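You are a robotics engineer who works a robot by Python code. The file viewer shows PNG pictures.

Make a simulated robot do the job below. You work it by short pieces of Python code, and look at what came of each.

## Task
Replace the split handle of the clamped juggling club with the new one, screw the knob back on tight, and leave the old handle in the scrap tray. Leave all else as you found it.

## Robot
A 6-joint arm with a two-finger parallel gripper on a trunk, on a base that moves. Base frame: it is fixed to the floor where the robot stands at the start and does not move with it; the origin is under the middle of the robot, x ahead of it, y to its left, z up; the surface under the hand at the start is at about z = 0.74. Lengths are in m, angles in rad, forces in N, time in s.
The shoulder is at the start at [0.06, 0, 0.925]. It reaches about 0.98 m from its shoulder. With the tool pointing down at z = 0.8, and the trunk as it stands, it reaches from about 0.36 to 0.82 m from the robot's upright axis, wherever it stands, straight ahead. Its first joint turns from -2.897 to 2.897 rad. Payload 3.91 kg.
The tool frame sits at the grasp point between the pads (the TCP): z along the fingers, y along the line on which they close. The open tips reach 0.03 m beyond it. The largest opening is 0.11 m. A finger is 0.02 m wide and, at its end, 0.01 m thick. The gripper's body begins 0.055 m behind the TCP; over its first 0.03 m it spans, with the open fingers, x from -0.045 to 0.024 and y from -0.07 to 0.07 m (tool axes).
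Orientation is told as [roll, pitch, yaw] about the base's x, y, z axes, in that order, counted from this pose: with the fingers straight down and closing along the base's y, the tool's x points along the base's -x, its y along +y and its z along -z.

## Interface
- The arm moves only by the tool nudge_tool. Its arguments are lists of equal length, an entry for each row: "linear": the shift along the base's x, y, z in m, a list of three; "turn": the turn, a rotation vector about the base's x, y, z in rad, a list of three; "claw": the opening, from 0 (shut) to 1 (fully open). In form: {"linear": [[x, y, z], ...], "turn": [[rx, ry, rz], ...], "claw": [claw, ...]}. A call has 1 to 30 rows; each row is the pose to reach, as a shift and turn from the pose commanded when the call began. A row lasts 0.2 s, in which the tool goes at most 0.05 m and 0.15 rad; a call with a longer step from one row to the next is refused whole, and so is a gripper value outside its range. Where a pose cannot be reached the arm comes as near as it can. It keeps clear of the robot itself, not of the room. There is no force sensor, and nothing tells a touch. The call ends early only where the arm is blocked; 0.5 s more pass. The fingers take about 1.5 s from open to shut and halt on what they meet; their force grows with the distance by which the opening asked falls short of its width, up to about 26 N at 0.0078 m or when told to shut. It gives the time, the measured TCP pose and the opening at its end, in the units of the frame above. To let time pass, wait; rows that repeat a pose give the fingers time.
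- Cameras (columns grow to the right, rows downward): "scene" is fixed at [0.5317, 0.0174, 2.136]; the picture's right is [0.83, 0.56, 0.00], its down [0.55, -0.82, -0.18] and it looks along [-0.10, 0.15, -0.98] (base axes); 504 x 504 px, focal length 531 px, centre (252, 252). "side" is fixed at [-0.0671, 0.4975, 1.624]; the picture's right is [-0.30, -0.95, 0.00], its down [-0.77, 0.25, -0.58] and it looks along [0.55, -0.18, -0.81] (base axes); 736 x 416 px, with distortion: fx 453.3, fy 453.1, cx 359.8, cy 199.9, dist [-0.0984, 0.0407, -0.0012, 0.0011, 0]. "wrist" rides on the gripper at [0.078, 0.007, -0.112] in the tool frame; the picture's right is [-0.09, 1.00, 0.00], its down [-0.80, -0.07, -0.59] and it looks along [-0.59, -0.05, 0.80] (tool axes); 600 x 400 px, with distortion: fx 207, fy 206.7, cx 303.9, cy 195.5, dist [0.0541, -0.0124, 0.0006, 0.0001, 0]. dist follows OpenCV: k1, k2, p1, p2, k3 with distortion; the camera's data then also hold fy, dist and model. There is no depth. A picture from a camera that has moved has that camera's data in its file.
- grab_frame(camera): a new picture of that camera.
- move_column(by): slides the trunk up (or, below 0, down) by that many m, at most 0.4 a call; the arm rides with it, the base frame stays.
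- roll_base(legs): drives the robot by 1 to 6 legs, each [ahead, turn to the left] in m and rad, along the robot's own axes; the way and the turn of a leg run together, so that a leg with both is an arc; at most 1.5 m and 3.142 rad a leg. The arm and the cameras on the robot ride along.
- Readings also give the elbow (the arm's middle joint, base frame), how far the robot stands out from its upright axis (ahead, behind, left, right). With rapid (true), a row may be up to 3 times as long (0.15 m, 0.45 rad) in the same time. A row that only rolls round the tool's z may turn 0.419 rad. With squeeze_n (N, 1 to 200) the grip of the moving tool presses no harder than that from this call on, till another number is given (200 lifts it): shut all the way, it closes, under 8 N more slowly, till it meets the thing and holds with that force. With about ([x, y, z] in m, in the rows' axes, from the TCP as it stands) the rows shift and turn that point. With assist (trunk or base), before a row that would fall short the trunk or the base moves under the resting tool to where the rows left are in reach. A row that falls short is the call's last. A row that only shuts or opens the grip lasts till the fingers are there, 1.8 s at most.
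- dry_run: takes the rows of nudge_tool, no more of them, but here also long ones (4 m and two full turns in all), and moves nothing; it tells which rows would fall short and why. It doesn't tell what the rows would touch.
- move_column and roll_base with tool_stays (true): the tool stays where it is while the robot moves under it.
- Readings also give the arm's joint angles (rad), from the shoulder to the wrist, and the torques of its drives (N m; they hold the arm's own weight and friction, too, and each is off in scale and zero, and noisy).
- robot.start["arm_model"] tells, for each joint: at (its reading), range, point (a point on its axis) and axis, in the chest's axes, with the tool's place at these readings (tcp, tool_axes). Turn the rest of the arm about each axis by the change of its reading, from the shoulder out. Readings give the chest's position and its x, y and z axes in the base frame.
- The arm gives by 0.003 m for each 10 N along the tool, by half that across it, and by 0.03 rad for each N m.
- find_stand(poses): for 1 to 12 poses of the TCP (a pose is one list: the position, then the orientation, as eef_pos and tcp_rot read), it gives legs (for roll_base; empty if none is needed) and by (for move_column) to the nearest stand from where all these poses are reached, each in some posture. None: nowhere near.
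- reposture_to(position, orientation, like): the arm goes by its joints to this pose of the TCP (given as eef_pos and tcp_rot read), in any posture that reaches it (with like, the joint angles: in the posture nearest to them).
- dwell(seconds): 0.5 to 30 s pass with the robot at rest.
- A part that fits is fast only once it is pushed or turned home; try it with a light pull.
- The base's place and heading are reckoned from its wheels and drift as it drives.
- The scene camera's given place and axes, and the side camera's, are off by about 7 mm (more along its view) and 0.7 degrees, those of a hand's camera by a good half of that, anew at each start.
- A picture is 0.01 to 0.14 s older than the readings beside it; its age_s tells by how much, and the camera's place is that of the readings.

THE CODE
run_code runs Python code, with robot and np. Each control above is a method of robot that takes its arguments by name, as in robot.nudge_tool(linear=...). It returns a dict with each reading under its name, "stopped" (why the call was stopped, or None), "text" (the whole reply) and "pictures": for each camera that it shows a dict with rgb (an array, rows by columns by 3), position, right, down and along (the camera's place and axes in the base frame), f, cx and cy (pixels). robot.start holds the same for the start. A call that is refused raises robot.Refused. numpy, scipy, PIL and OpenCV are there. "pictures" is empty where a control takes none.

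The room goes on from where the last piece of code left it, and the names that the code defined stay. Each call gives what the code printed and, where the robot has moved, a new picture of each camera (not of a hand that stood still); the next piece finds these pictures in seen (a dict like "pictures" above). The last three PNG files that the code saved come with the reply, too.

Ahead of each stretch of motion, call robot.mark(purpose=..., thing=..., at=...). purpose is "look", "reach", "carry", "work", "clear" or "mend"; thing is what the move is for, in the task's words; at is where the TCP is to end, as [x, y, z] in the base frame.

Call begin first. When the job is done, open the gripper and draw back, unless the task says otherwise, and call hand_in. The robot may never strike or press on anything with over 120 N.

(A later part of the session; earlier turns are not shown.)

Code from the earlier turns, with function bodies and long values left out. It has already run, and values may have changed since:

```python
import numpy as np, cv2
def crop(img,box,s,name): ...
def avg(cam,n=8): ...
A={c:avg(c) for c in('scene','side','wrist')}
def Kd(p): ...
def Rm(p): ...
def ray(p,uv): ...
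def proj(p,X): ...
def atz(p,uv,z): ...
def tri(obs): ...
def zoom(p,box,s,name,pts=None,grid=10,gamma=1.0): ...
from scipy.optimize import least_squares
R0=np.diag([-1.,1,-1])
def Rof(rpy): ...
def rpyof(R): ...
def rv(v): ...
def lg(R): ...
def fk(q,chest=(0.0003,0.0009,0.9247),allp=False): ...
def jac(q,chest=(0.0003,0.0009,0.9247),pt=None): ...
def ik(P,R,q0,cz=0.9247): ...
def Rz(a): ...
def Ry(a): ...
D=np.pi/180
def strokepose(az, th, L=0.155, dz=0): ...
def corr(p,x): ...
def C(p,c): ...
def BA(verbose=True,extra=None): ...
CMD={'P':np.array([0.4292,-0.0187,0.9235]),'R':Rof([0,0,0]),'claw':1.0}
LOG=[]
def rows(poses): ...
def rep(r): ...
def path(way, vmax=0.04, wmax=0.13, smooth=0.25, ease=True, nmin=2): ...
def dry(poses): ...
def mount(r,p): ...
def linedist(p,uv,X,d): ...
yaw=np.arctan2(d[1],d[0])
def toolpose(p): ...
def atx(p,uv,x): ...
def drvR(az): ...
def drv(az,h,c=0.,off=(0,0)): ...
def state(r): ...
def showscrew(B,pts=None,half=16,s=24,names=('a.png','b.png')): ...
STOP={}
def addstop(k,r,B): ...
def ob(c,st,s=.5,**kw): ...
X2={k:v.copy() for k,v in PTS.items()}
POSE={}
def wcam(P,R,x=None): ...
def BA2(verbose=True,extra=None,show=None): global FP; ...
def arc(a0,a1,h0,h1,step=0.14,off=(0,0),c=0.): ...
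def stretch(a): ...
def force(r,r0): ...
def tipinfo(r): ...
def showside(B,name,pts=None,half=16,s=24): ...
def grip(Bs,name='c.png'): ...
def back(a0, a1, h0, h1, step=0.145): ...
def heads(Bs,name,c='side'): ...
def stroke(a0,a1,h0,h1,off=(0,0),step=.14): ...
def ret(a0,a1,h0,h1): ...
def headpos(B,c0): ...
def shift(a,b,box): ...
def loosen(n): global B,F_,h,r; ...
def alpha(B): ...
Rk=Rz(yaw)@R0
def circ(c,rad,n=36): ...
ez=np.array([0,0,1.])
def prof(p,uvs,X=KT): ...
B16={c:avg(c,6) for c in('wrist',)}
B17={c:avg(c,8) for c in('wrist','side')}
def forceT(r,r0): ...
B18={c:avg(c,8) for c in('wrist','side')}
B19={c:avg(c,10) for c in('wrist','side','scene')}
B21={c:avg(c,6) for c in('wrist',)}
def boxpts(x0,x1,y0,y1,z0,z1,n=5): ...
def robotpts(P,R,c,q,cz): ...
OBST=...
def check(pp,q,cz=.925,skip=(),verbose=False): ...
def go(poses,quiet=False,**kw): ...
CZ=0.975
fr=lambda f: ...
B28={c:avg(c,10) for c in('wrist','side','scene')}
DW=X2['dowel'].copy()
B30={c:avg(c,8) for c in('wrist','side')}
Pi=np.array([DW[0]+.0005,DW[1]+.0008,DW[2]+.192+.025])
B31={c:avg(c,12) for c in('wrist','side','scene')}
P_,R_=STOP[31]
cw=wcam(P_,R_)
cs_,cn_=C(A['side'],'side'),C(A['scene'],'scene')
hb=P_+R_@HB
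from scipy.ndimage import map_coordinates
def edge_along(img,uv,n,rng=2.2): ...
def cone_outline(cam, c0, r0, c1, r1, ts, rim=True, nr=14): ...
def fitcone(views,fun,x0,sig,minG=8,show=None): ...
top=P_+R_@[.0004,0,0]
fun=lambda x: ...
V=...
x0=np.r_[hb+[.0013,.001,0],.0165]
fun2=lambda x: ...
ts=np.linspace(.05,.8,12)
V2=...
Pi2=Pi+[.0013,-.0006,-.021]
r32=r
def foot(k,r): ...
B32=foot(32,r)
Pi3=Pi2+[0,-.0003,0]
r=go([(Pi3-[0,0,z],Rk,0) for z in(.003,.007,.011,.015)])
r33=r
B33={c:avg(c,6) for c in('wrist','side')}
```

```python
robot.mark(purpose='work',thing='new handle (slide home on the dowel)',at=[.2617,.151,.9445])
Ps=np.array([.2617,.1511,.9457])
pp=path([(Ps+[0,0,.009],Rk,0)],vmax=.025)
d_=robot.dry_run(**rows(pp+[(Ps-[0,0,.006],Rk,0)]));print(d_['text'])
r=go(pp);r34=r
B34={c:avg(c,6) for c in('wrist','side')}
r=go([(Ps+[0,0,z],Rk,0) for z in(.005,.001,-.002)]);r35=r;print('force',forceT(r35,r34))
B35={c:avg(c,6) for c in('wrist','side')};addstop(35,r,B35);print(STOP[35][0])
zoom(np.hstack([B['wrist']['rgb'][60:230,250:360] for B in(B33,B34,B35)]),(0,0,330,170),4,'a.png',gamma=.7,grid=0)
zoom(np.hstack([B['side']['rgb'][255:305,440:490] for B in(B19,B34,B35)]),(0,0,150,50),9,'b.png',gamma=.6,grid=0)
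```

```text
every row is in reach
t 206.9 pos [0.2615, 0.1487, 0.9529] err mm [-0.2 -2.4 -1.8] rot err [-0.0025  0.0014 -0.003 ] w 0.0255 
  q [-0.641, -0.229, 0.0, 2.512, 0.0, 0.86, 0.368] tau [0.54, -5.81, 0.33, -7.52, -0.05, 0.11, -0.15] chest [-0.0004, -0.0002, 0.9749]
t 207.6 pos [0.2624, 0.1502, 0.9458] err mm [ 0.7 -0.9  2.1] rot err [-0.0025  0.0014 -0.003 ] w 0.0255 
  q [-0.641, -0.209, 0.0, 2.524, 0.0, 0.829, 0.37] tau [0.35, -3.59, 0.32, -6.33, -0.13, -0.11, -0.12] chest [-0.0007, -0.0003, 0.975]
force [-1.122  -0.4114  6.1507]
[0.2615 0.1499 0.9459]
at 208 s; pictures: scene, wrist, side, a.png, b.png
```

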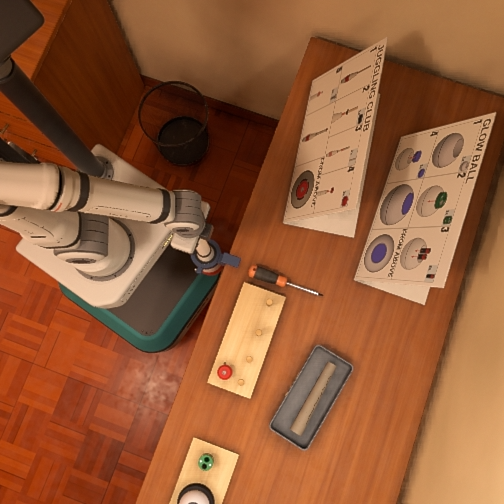

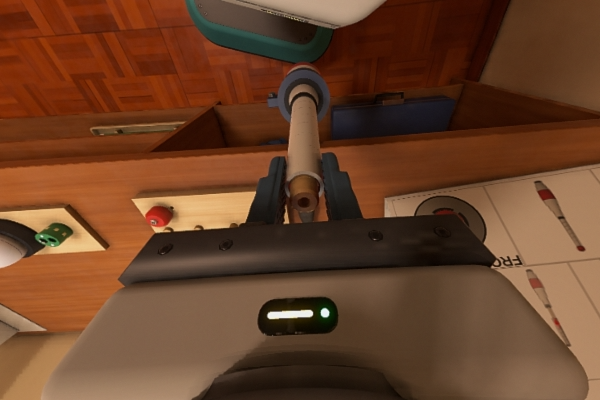

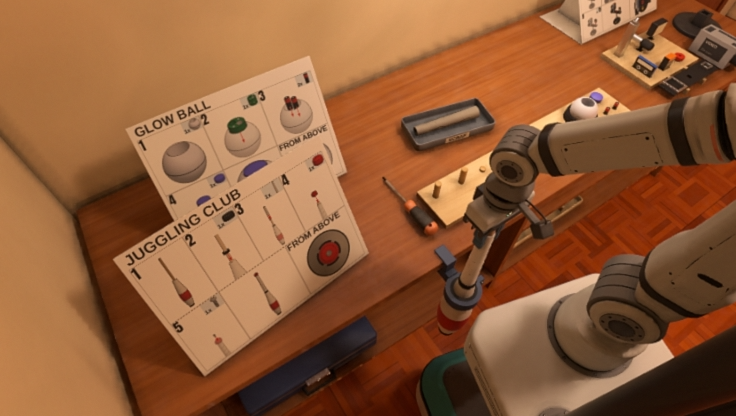

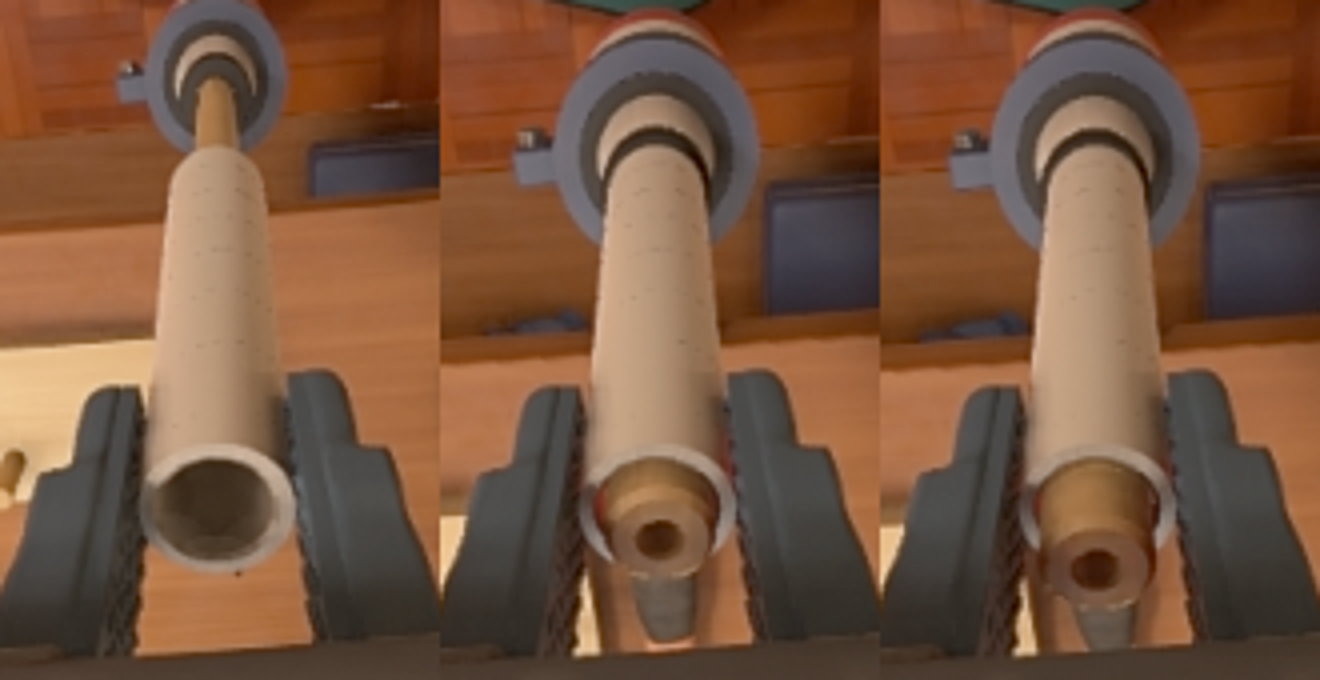

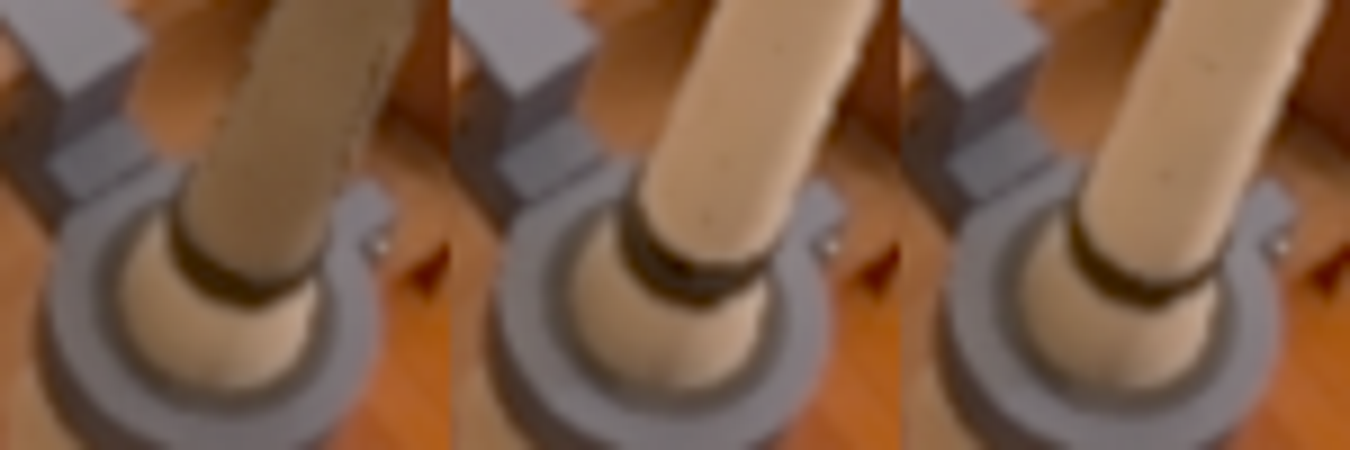

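```python
r=go([(Ps+[0,0,z],Rk,0) for z in(-.004,-.006)]);r36=r;print('force',forceT(r36,r34))
B36={c:avg(c,6) for c in('wrist',)};addstop(36,r,B36);print(STOP[36][0])
r=go([(Ps+[0,0,z],Rk,0) for z in(-.001,.0018)]);r37=r;print('force',forceT(r37,r34))
B37={c:avg(c,6) for c in('wrist',)};addstop(37,r,B37);print(STOP[37][0])
for B in(B36,B37): print('dowel',shift(B35['wrist']['rgb'],B['wrist']['rgb'],(296,193,313,209)),'handle',shift(B35['wrist']['rgb'],B['wrist']['rgb'],(292,165,316,177)),'clamp',shift(B35['wrist']['rgb'],B['wrist']['rgb'],(262,60,335,92)))
zoom(np.hstack([B['wrist']['rgb'][150:225,270:340] for B in(B35,B36,B37)]),(0,0,210,75),7,'a.png',gamma=.7,grid=0)
```

```text
t 208.3 pos [0.2625, 0.1501, 0.9457] err mm [ 0.8 -1.   6. ] rot err [-0.0005  0.0019 -0.003 ] w 0.0255 
  q [-0.641, -0.208, 0.0, 2.524, 0.0, 0.827, 0.368] tau [0.13, -1.24, 0.36, -3.59, -0.19, -0.13, -0.13] chest [-0.0011, -0.0006, 0.9751]
force [-1.321  -0.2958 15.4978]
[0.2616 0.1498 0.9458]
t 209.0 pos [0.2619, 0.1503, 0.9468] err mm [ 0.2 -0.8 -0.7] rot err [-0.0005  0.0019 -0.003 ] w 0.0255 
  q [-0.641, -0.213, 0.0, 2.52, 0.0, 0.836, 0.368] tau [0.42, -4.99, 0.24, -9.13, -0.1, -0.5, -0.12] chest [-0.0009, -0.0004, 0.9747]
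force [-2.6069 -1.683  -0.2948]
[0.2609 0.1505 0.9472]
dowel (array([0.22, 0.12], dtype=float32), 0.978) handle (array([0.41, 0.22], dtype=float32), 0.954) clamp (array([-0.13, -0.08], dtype=float32), 0.995)
dowel (array([-0.18, -1.81], dtype=float32), 0.974) handle (array([-0.02,  0.01], dtype=float32), 0.991) clamp (array([-0.2, -0.1], dtype=float32), 0.992)
at 209 s; pictures: scene, wrist, side, a.png
```

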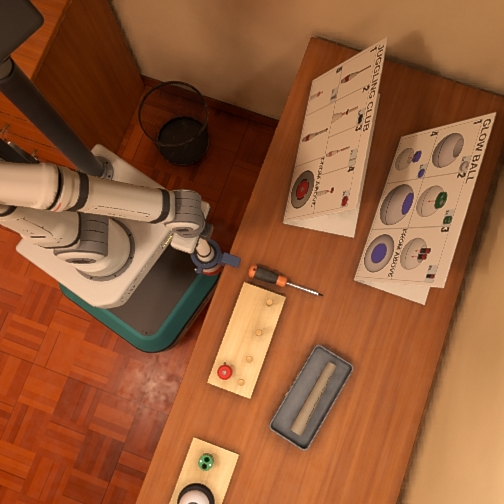

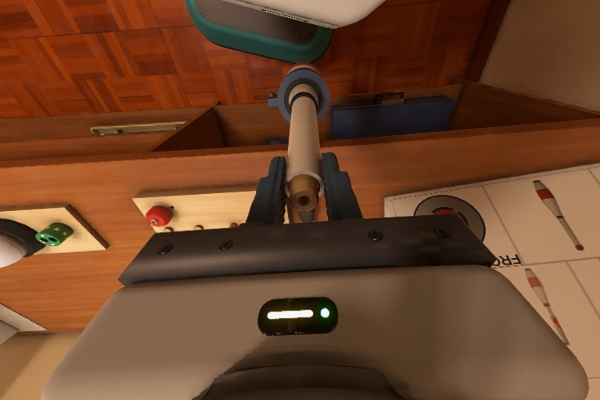

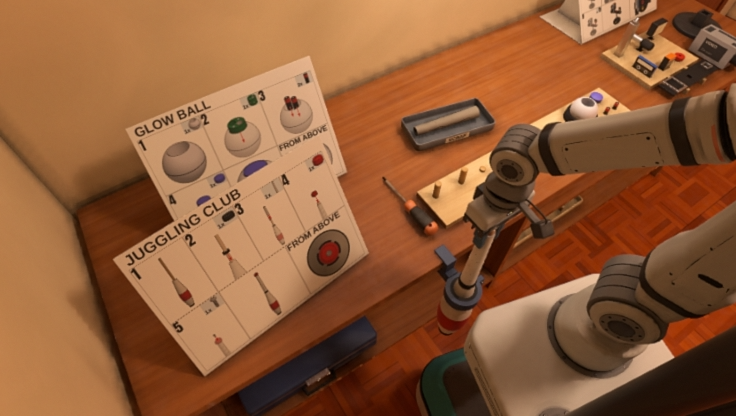

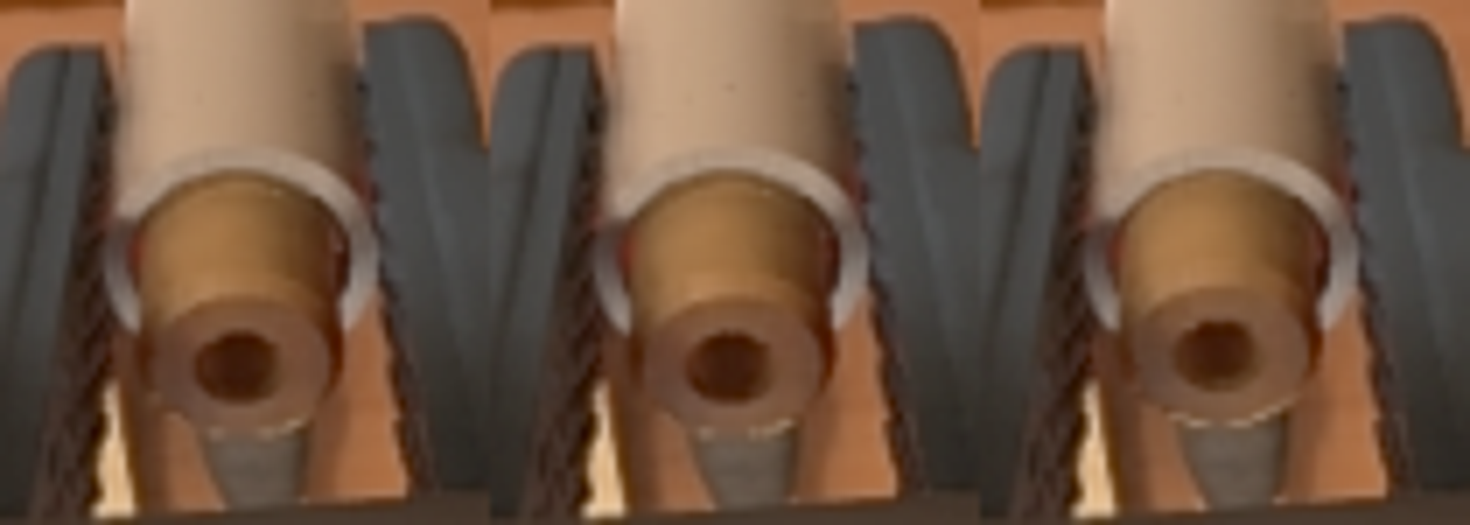

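```python
cw=wcam(*STOP[36])
a=atz(cw,(303.2,201.9),DW[2]);print('dowel hole',a)
print('handle top on that axis',linedist(cw,(303.9,186.9),a,ez),'old one',.9455-DW[2])
r=go([(Ps+[0,0,-.002],Rk,0)])
robot.mark(purpose='clear',thing='new handle',at=list(map(float,Ps+[0,0,.07])))
r=go([(Ps+[0,0,-.002],Rk,.42)])
B38={c:avg(c,8) for c in('wrist','side')};addstop(38,r,B38)
zoom(np.hstack([B['wrist']['rgb'][150:225,270:340] for B in(B36,B38)]),(0,0,140,75),9,'a.png',gamma=.7,grid=0)
# knob's place from the last views
for k,B in((21,B21),(28,B28)):
    print(k,STOP[k][0])
print(atz(wcam(*POSE[28]),(211.6,74.6),.7566+.0255+.004),atz(cn_,(224.6,372.2),.785))
zoom(B21['wrist'],(270,135,340,205),12,'b.png',gamma=.8,grid=5)
zoom(B17['wrist'],(270,135,340,205),12,'c.png',gamma=.8,grid=5)
```

```text
dowel hole [0.2616 0.1494 0.9614]
handle top on that axis (np.float64(-0.015822180284250184), np.float64(-0.0004813068908121259)) old one -0.015926120855077053
t 209.3 pos [0.2612, 0.1499, 0.9457] err mm [-0.5 -1.2  2. ] rot err [-0.0005  0.0019 -0.003 ] w 0.0255 
  q [-0.641, -0.208, 0.0, 2.522, 0.0, 0.829, 0.37] tau [0.57, -3.66, 0.3, -7.13, 0.06, -0.66, -0.2] chest [-0.001, -0.0005, 0.975]
t 210.1 pos [0.262, 0.1506, 0.943] err mm [ 0.3 -0.5 -0.7] rot err [-0.0005  0.0019 -0.003 ] w 0.0465 
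  q [-0.641, -0.202, 0.0, 2.524, 0.0, 0.822, 0.37] tau [0.38, -5.98, 0.16, -7.36, -0.01, 0.0, -0.14] chest [-0.0006, -0.0003, 0.9749]
21 [ 0.4885 -0.0745  0.788 ]
28 [0.5015 0.0531 1.001 ]
[ 0.4886 -0.0746  0.7861] [ 0.4904 -0.0744  0.785 ]
at 210 s; pictures: scene, wrist, side, a.png, b.png, c.png
```

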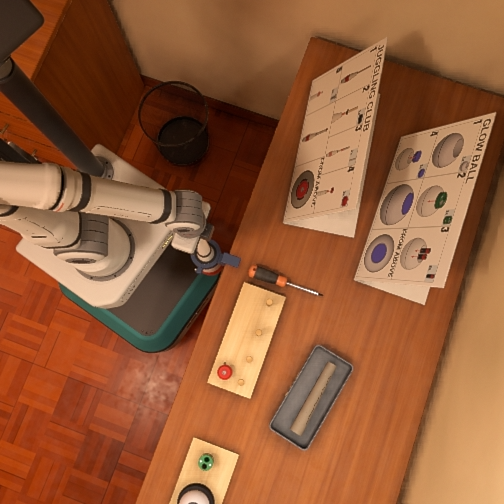

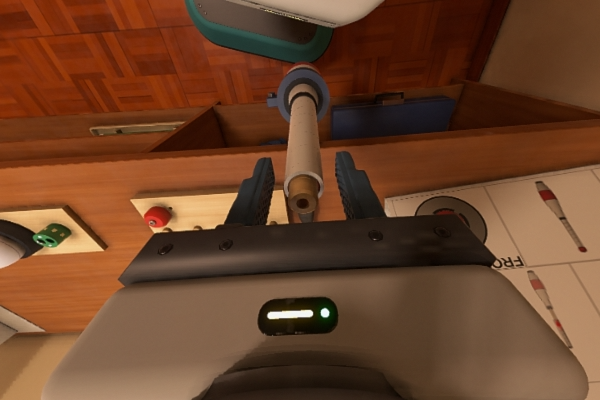

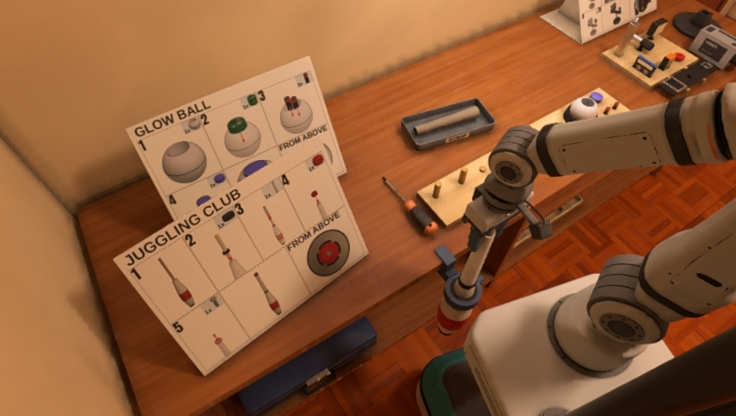

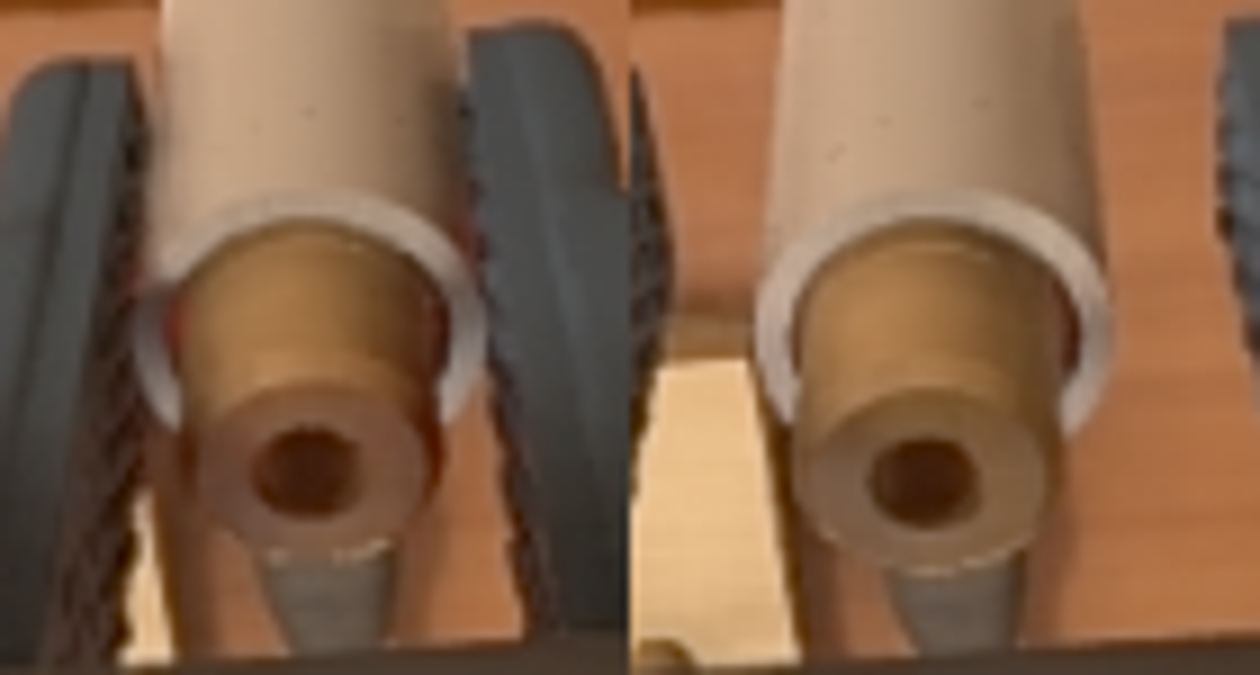

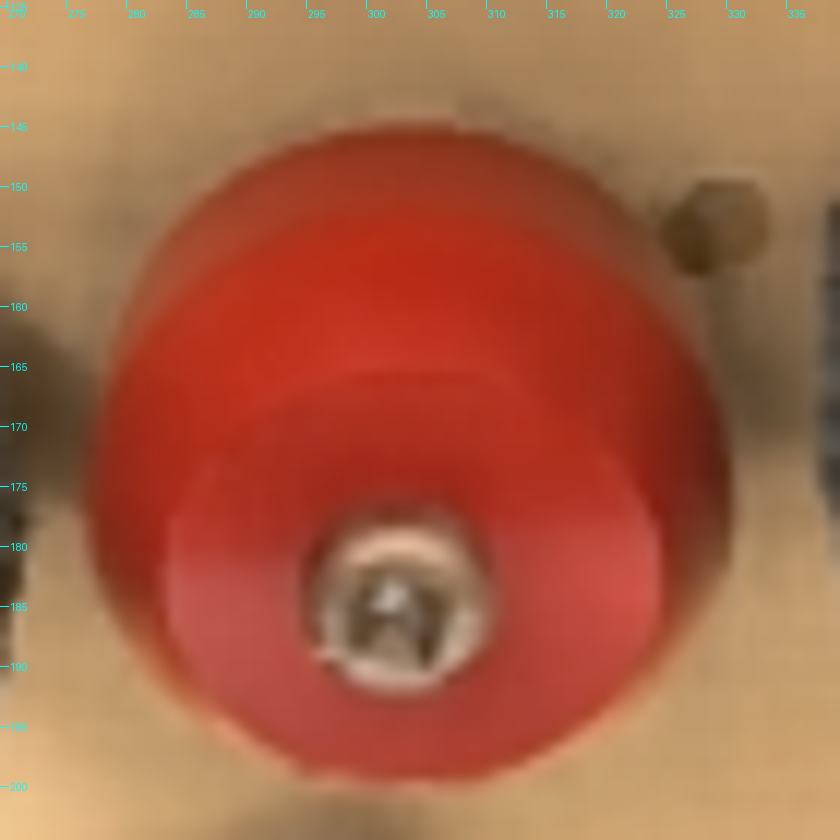

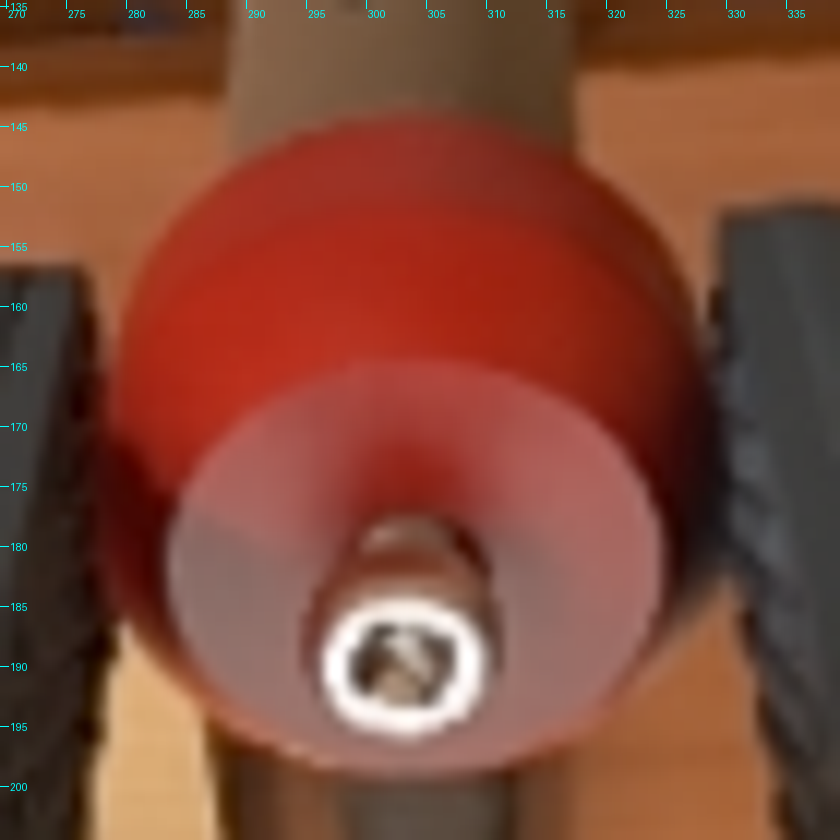

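```python
OBST['new']=(X2['newtop'][:2],.74,.806,.008)
PK2=np.array([0.4892,-0.0735,0.7897])
robot.mark(purpose='reach',thing='knob with its screw',at=list(map(float,PK2)))
pp=path([(Ps+[0,0,.075],Rk,.47),(np.array([.33,.08,1.02]),Rk,.5),(np.array([.45,-.045,.93]),Rk,.5),(PK2+[0,0,.06],Rk,.5),(PK2,Rk,.48)])
check(pp,r['joint angles'],CZ)
for P,R,c in pp[:5]: print(P)
r=go(pp);r39=r
B39={c:avg(c,8) for c in('wrist',)};addstop(39,r,B39);print(STOP[39][0])
zoom(B39['wrist'],(270,135,340,205),12,'b.png',gamma=.8,grid=5)
print(shift(B21['wrist']['rgb'],B39['wrist']['rgb'],(278,142,330,202)))
```

```text
rows 16 joint margin 0.06 {'new': (0.055, 15), 'club': (0.007, 0), 'peg1': (0.125, 15), 'knob': (0.006, 15), 'table': (0.02, 15)}
[0.2617 0.1511 0.9566]
[0.2622 0.1506 0.9836]
[0.2703 0.1422 1.0088]
[0.288  0.1237 1.0199]
[0.313  0.0976 1.0187]
t 213.9 pos [0.4897, -0.0736, 0.7888] err mm [ 0.5 -0.1 -0.9] rot err [-0.0011  0.0039 -0.004 ] w 0.0527 
  q [0.169, 0.517, 0.0, 2.14, -0.003, 0.489, -0.436] tau [0.18, -20.07, 0.25, -5.17, -0.05, 0.0, -0.1] chest [-0.0004, -0.0003, 0.9749]
[ 0.4892 -0.074   0.7886]
(array([ 0.24, -0.79], dtype=float32), 0.968)
at 214 s; pictures: scene, wrist, side, b.png
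```

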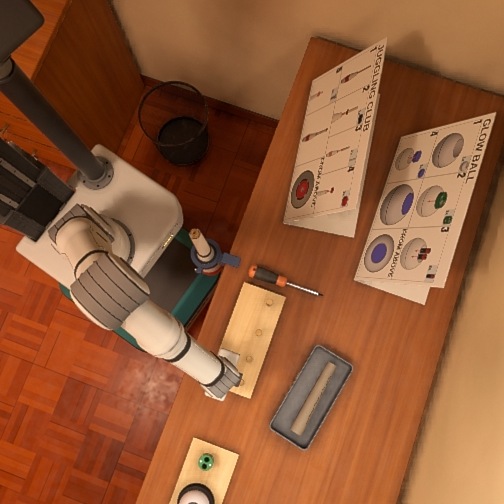

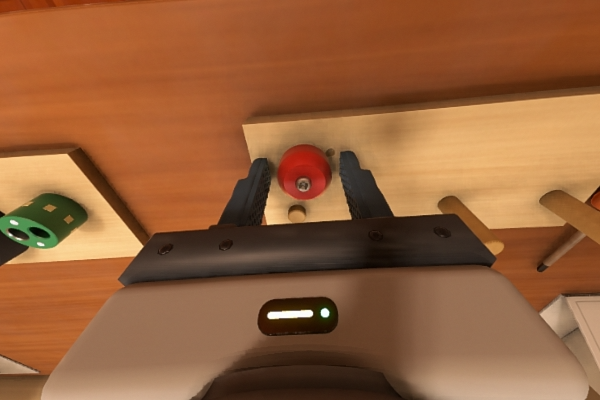

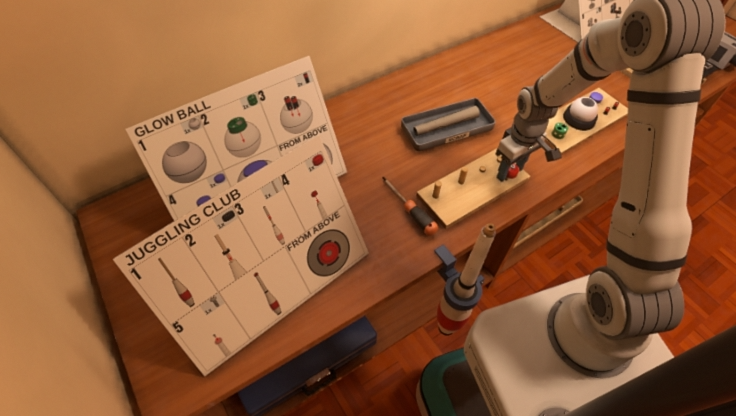

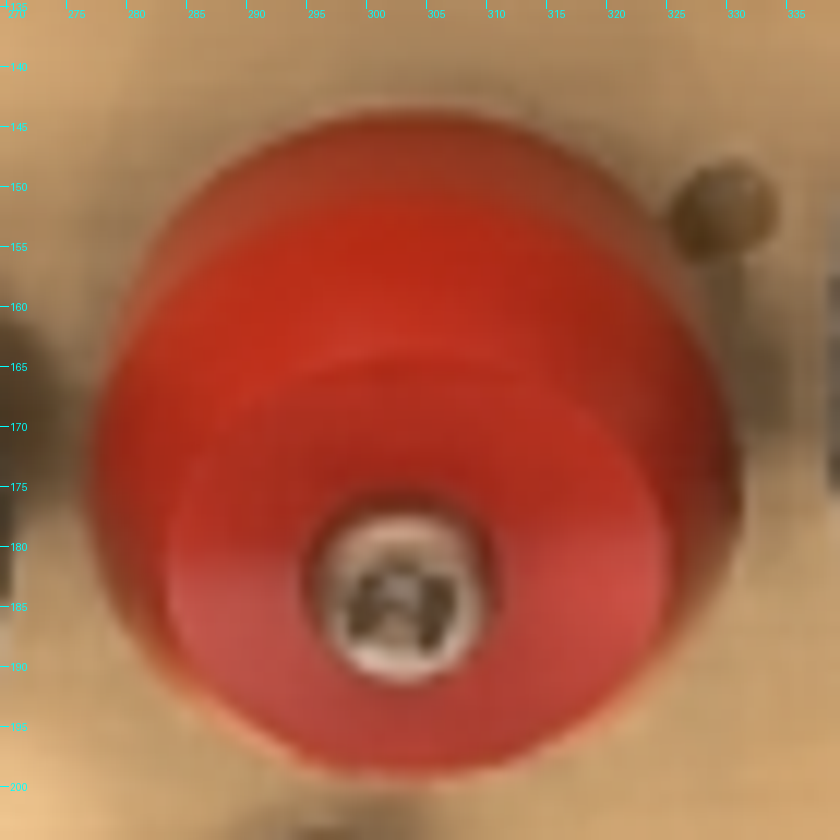

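```python
r=go([(PK2,Rk,0.)])
print(STOP[17][0],STOP[18][0])
PK3=np.array([0.2609,0.1511,1.001])
robot.mark(purpose='carry',thing='knob with its screw onto the dowel',at=[.2609,.1511,.979])
pp=path([(PK2+[0,0,.06],Rk,0),(np.array([.44,-.035,.95]),Rk,0),(np.array([.32,.09,1.045]),Rk,0),(PK3+[0,0,.03],Rk,0),(PK3,Rk,0)],vmax=.038)
check(pp,r['joint angles'],CZ)
for P,R,c in pp[-6:]: print(P)
r=go(pp);r40=r
B40={c:avg(c,10) for c in('wrist','side','scene')};addstop(40,r,B40);print(STOP[40][0])
zoom(np.hstack([B['wrist']['rgb'][60:210,260:350] for B in(B17,B18,B40)]),(0,0,270,150),5,'a.png',gamma=.7,grid=0)
zoom(B40['side'],(470,195,515,245),18,'b.png',gamma=.6,grid=5)
```

```text
t 214.9 pos [0.49, -0.0735, 0.789] err mm [ 0.8  0.  -0.7] rot err [-0.0011  0.0039 -0.004 ] w 0.0372 
  q [0.169, 0.517, 0.0, 2.138, -0.005, 0.49, -0.436] tau [0.37, -19.41, 0.17, -5.7, -0.02, -0.06, -0.16] chest [-0.0004, -0.0003, 0.9749]
[0.2591 0.1505 0.9781] [0.2597 0.1497 0.9914]
rows 15 joint margin 0.14 {'new': (0.065, 0), 'club': (0.009, 14), 'peg1': (0.13, 0), 'knob': (0.0, 0), 'table': (0.033, 0)}
[0.3422 0.0668 1.0272]
[0.3187 0.0913 1.0377]
[0.294  0.1169 1.0388]
[0.2732 0.1383 1.0269]
[0.2609 0.1511 1.014 ]
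[0.2609 0.1511 1.001 ]
t 218.4 pos [0.2612, 0.1503, 1.0] err mm [ 0.3 -0.8 -1. ] rot err [-0.0011  0.0039 -0.004 ] w 0.0372 
  q [-0.641, -0.302, 0.0, 2.426, 0.002, 1.023, 0.368] tau [0.68, -3.62, 0.14, -8.28, 0.04, -0.05, -0.17] chest [-0.0007, -0.0003, 0.9749]
[0.2605 0.1501 1.0004]
at 218 s; pictures: scene, wrist, side, a.png, b.png
```

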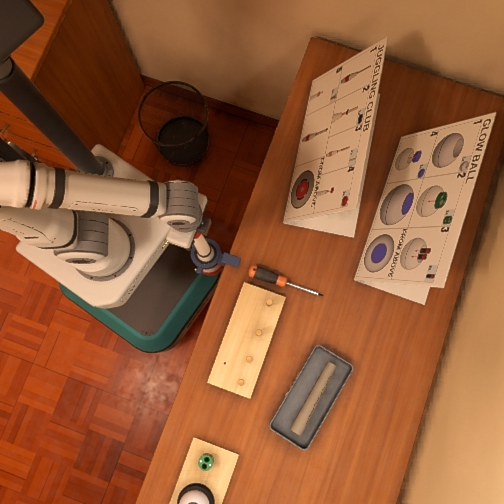

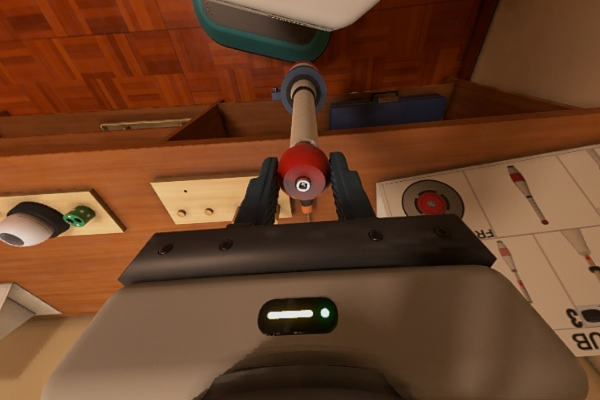

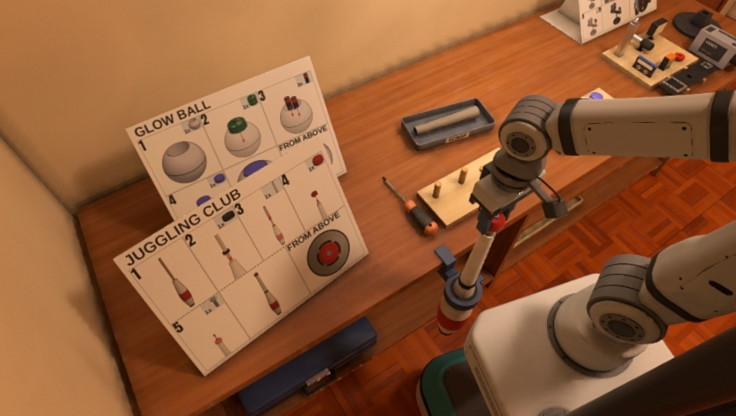

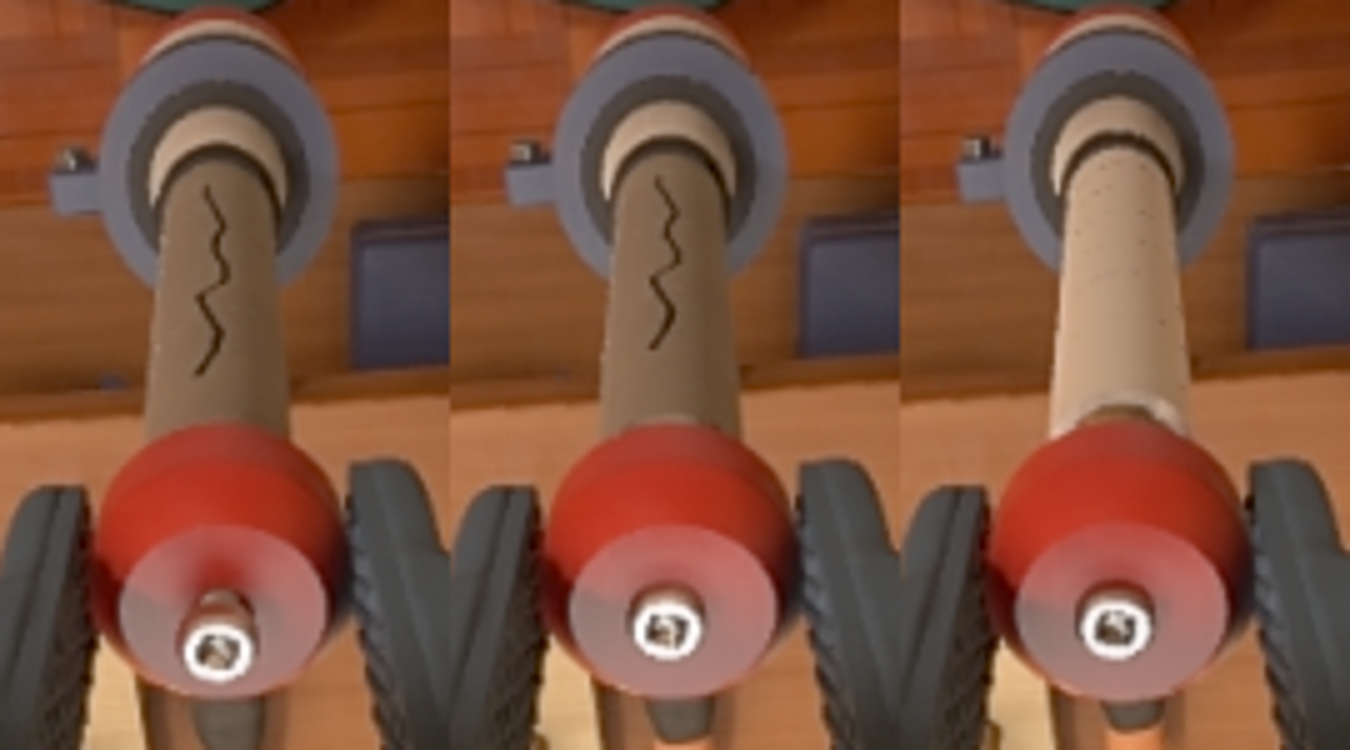

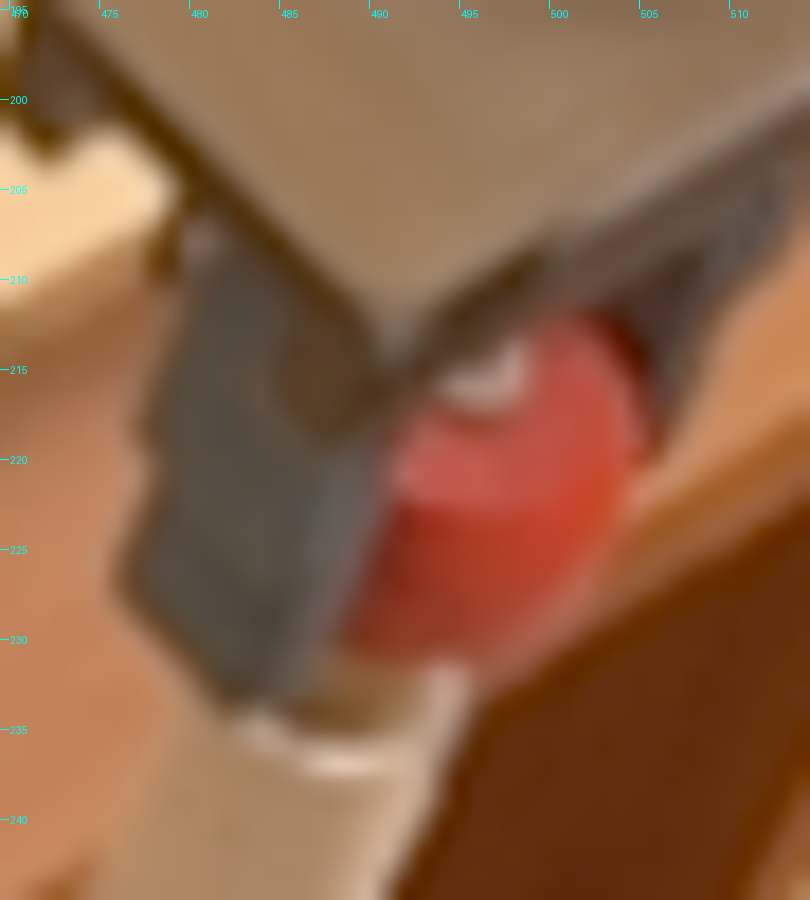

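```python
PK4=np.array([0.2604,0.1511,0.9788])
robot.mark(purpose='work',thing='knob (push onto the dowel)',at=list(map(float,PK4)))
r=go([(PK4+[0,0,z],Rk,0) for z in(.019,.015,.011,.008)]);r41=r;Fk=forceT(r41,r40);print('force',Fk)
B41={c:avg(c,6) for c in('wrist',)}
if Fk[2]<6:
    r=go([(PK4+[0,0,z],Rk,0) for z in(.004,.0005,-.0025)]);r42=r;print('force',forceT(r42,r40))
    B42={c:avg(c,8) for c in('wrist','side')};addstop(42,r,B42);print(STOP[42][0])
    zoom(np.hstack([B['wrist']['rgb'][120:210,260:350] for B in(B17,B41,B42)]),(0,0,270,90),5.5,'a.png',gamma=.7,grid=0)
```

```text
t 219.6 pos [0.2611, 0.1502, 0.9876] err mm [ 0.7 -0.9  0.8] rot err [-0.0028  0.0065 -0.005 ] w 0.0372 
  q [-0.642, -0.284, 0.0, 2.45, 0.002, 0.979, 0.372] tau [0.38, -3.73, 0.25, -8.03, 0.02, -0.05, -0.11] chest [-0.0006, -0.0004, 0.9749]
force [ 0.0491 -0.0137  0.5801]
t 220.5 pos [0.2607, 0.1505, 0.9772] err mm [ 0.3 -0.6  0.9] rot err [ 0.0014  0.0025 -0.004 ] w 0.0372 
  q [-0.644, -0.271, 0.0, 2.471, 0.0, 0.944, 0.372] tau [-0.22, -4.04, 0.28, -6.63, 0.05, 0.38, -0.11] chest [-0.0005, -0.0003, 0.975]
force [2.0623 0.9247 1.9082]
[0.26   0.1502 0.9777]
at 220 s; pictures: scene, wrist, side, a.png
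```

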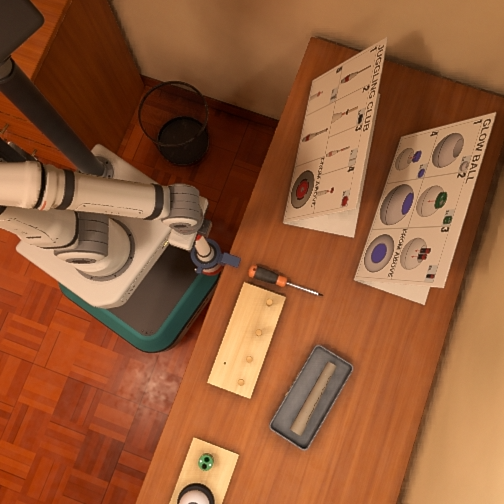

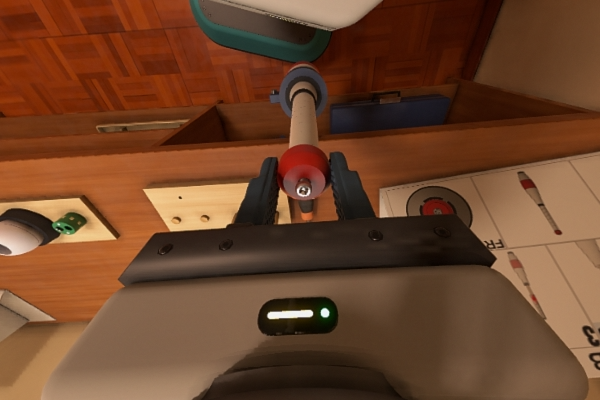

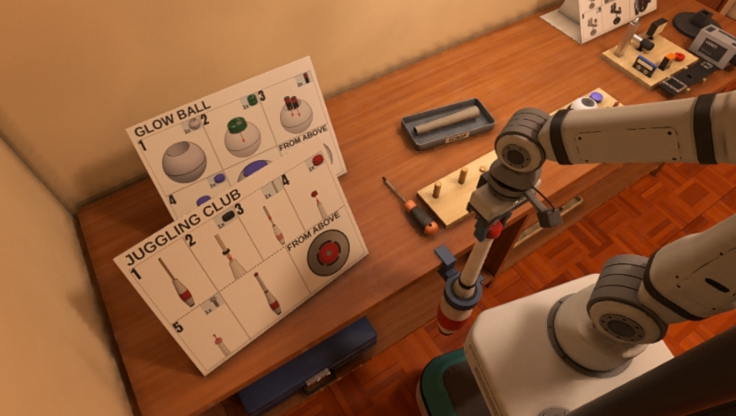

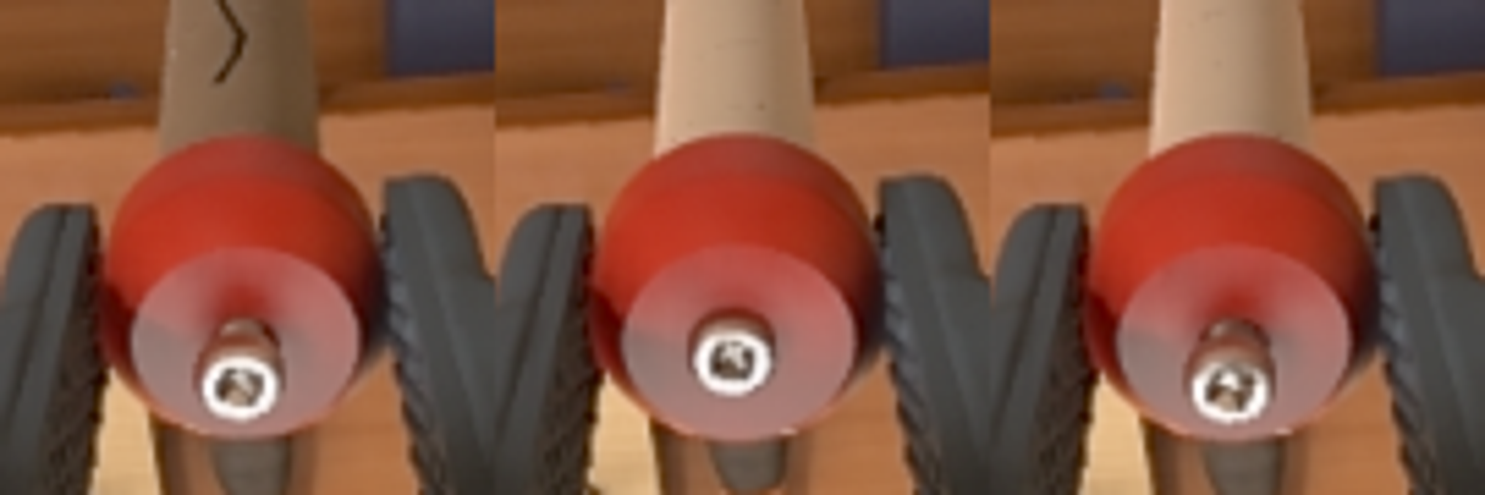

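```python
r=go([(PK4+[0,0,z],Rk,0) for z in(-.004,-.0055)]);r43=r;print('force',forceT(r43,r40))
B43={c:avg(c,6) for c in('wrist',)};addstop(43,r,B43);print(STOP[43][0])
robot.mark(purpose='clear',thing='knob',at=list(map(float,PK4+[0,0,.05])))
r=go([(PK4+[0,0,-.002],Rk,0),(PK4+[0,0,-.002],Rk,.48)])
B44={c:avg(c,8) for c in('wrist','side','scene')};addstop(44,r,B44);print(STOP[44][0])
zoom(np.hstack([B['wrist']['rgb'][130:210,265:345] for B in(B16,B43,B44)]),(0,0,240,80),6,'a.png',gamma=.7,grid=0)
```

```text
t 221.0 pos [0.2608, 0.1505, 0.9767] err mm [ 0.4 -0.6  3.4] rot err [ 0.0019  0.0005 -0.002 ] w 0.0372 
  q [-0.642, -0.271, 0.0, 2.471, 0.0, 0.941, 0.372] tau [0.55, -1.05, 0.17, -3.96, 0.08, 0.4, -0.17] chest [-0.0007, -0.0004, 0.9751]
force [ 1.9259  1.0998 10.6877]
[0.2601 0.15   0.9772]
t 221.8 pos [0.2594, 0.1489, 0.9776] err mm [-1.  -2.2  0.8] rot err [ 0.0014  0.0025 -0.002 ] w 0.0533 
  q [-0.644, -0.274, 0.0, 2.473, 0.0, 0.944, 0.372] tau [0.42, -4.52, 0.26, -8.36, 0.01, 0.07, -0.16] chest [-0.0007, -0.0004, 0.9749]
[0.2589 0.1494 0.978 ]
at 222 s; pictures: scene, wrist, side, a.png
```

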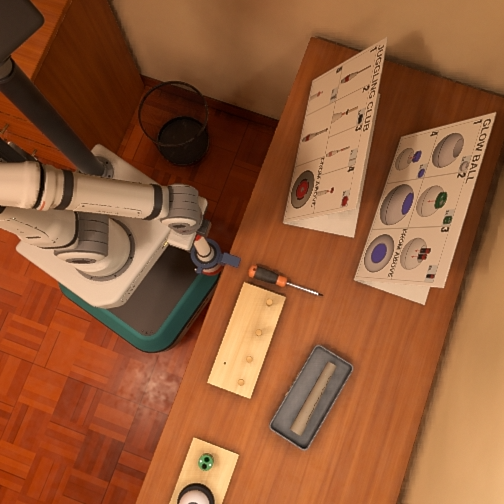

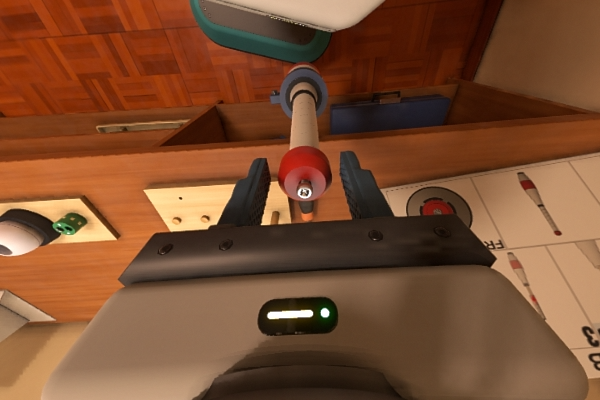

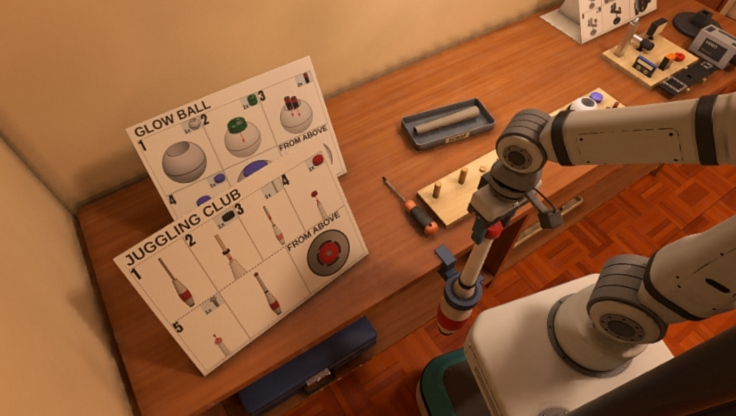

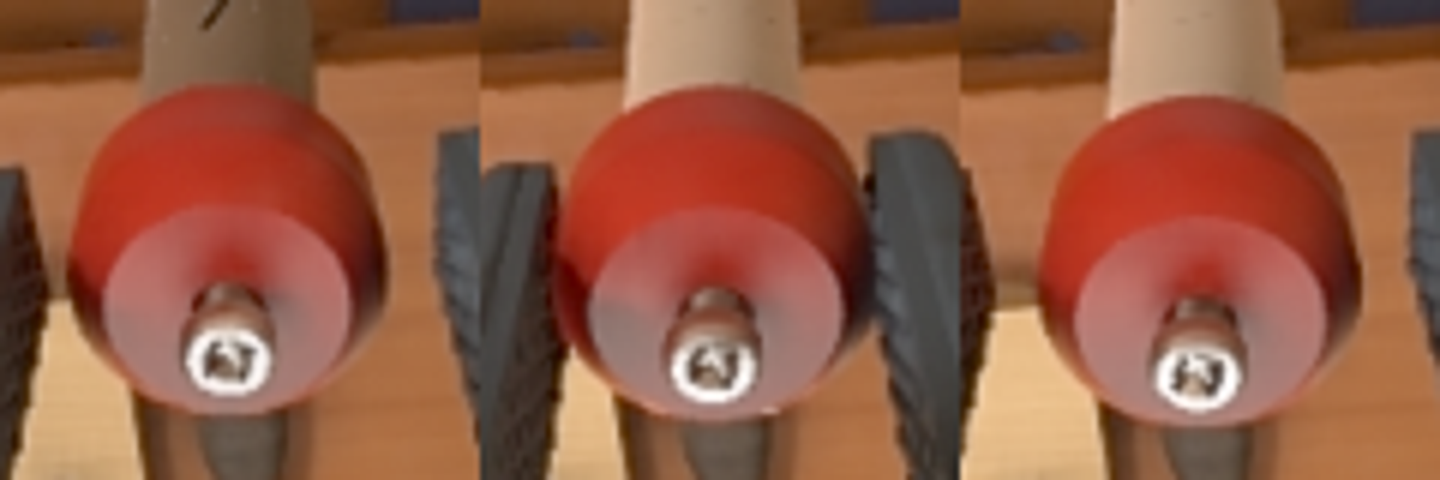

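```python
cw=wcam(*STOP[30])
zoom(B30['wrist'],(380,10,460,185),6,'a.png',gamma=.7,pts=proj(cw,np.array([X2['tip'],X2['dark'],X2['dhole']])))
print('side',shift(A['side']['rgb'],B44['side']['rgb'],(378,173,396,192)),shift(A['side']['rgb'],B44['side']['rgb'],(420,218,440,238)))
print('scene',shift(A['scene']['rgb'],B44['scene']['rgb'],(310,286,327,299)),shift(A['scene']['rgb'],B44['scene']['rgb'],(245,262,262,279)))
for th in(12,10,8):
    Rg2=Rz(yaw)@Ry(-th*D)@R0
    print(th,ik(np.array([.424,.184,.7725]),Rg2,LOG[1][1]['joint angles'],CZ))
```

```text
side (array([ 0.37, -0.65], dtype=float32), 0.813) (array([-0.03, -0.52], dtype=float32), 0.994)
scene (array([0.5 , 0.82], dtype=float32), 0.977) (array([0.37, 0.47], dtype=float32), 0.951)
12 (array([-0.4887,  0.4745,  0.    ,  2.3563, -0.3962,  0.1151,  0.6042]), np.float64(6.874994607706841e-10), np.float64(0.2093326809089482))
10 (array([-0.4847,  0.4791,  0.    ,  2.3361, -0.2301,  0.16  ,  0.435 ]), np.float64(9.038838592215727e-08), np.float64(0.22956119593381796))
8 (array([-0.4808,  0.4847,  0.    ,  2.3156, -0.1397,  0.2068,  0.3417]), np.float64(4.1843314629259215e-08), np.float64(0.2500639673143339))
at 222 s; pictures: a.png
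```

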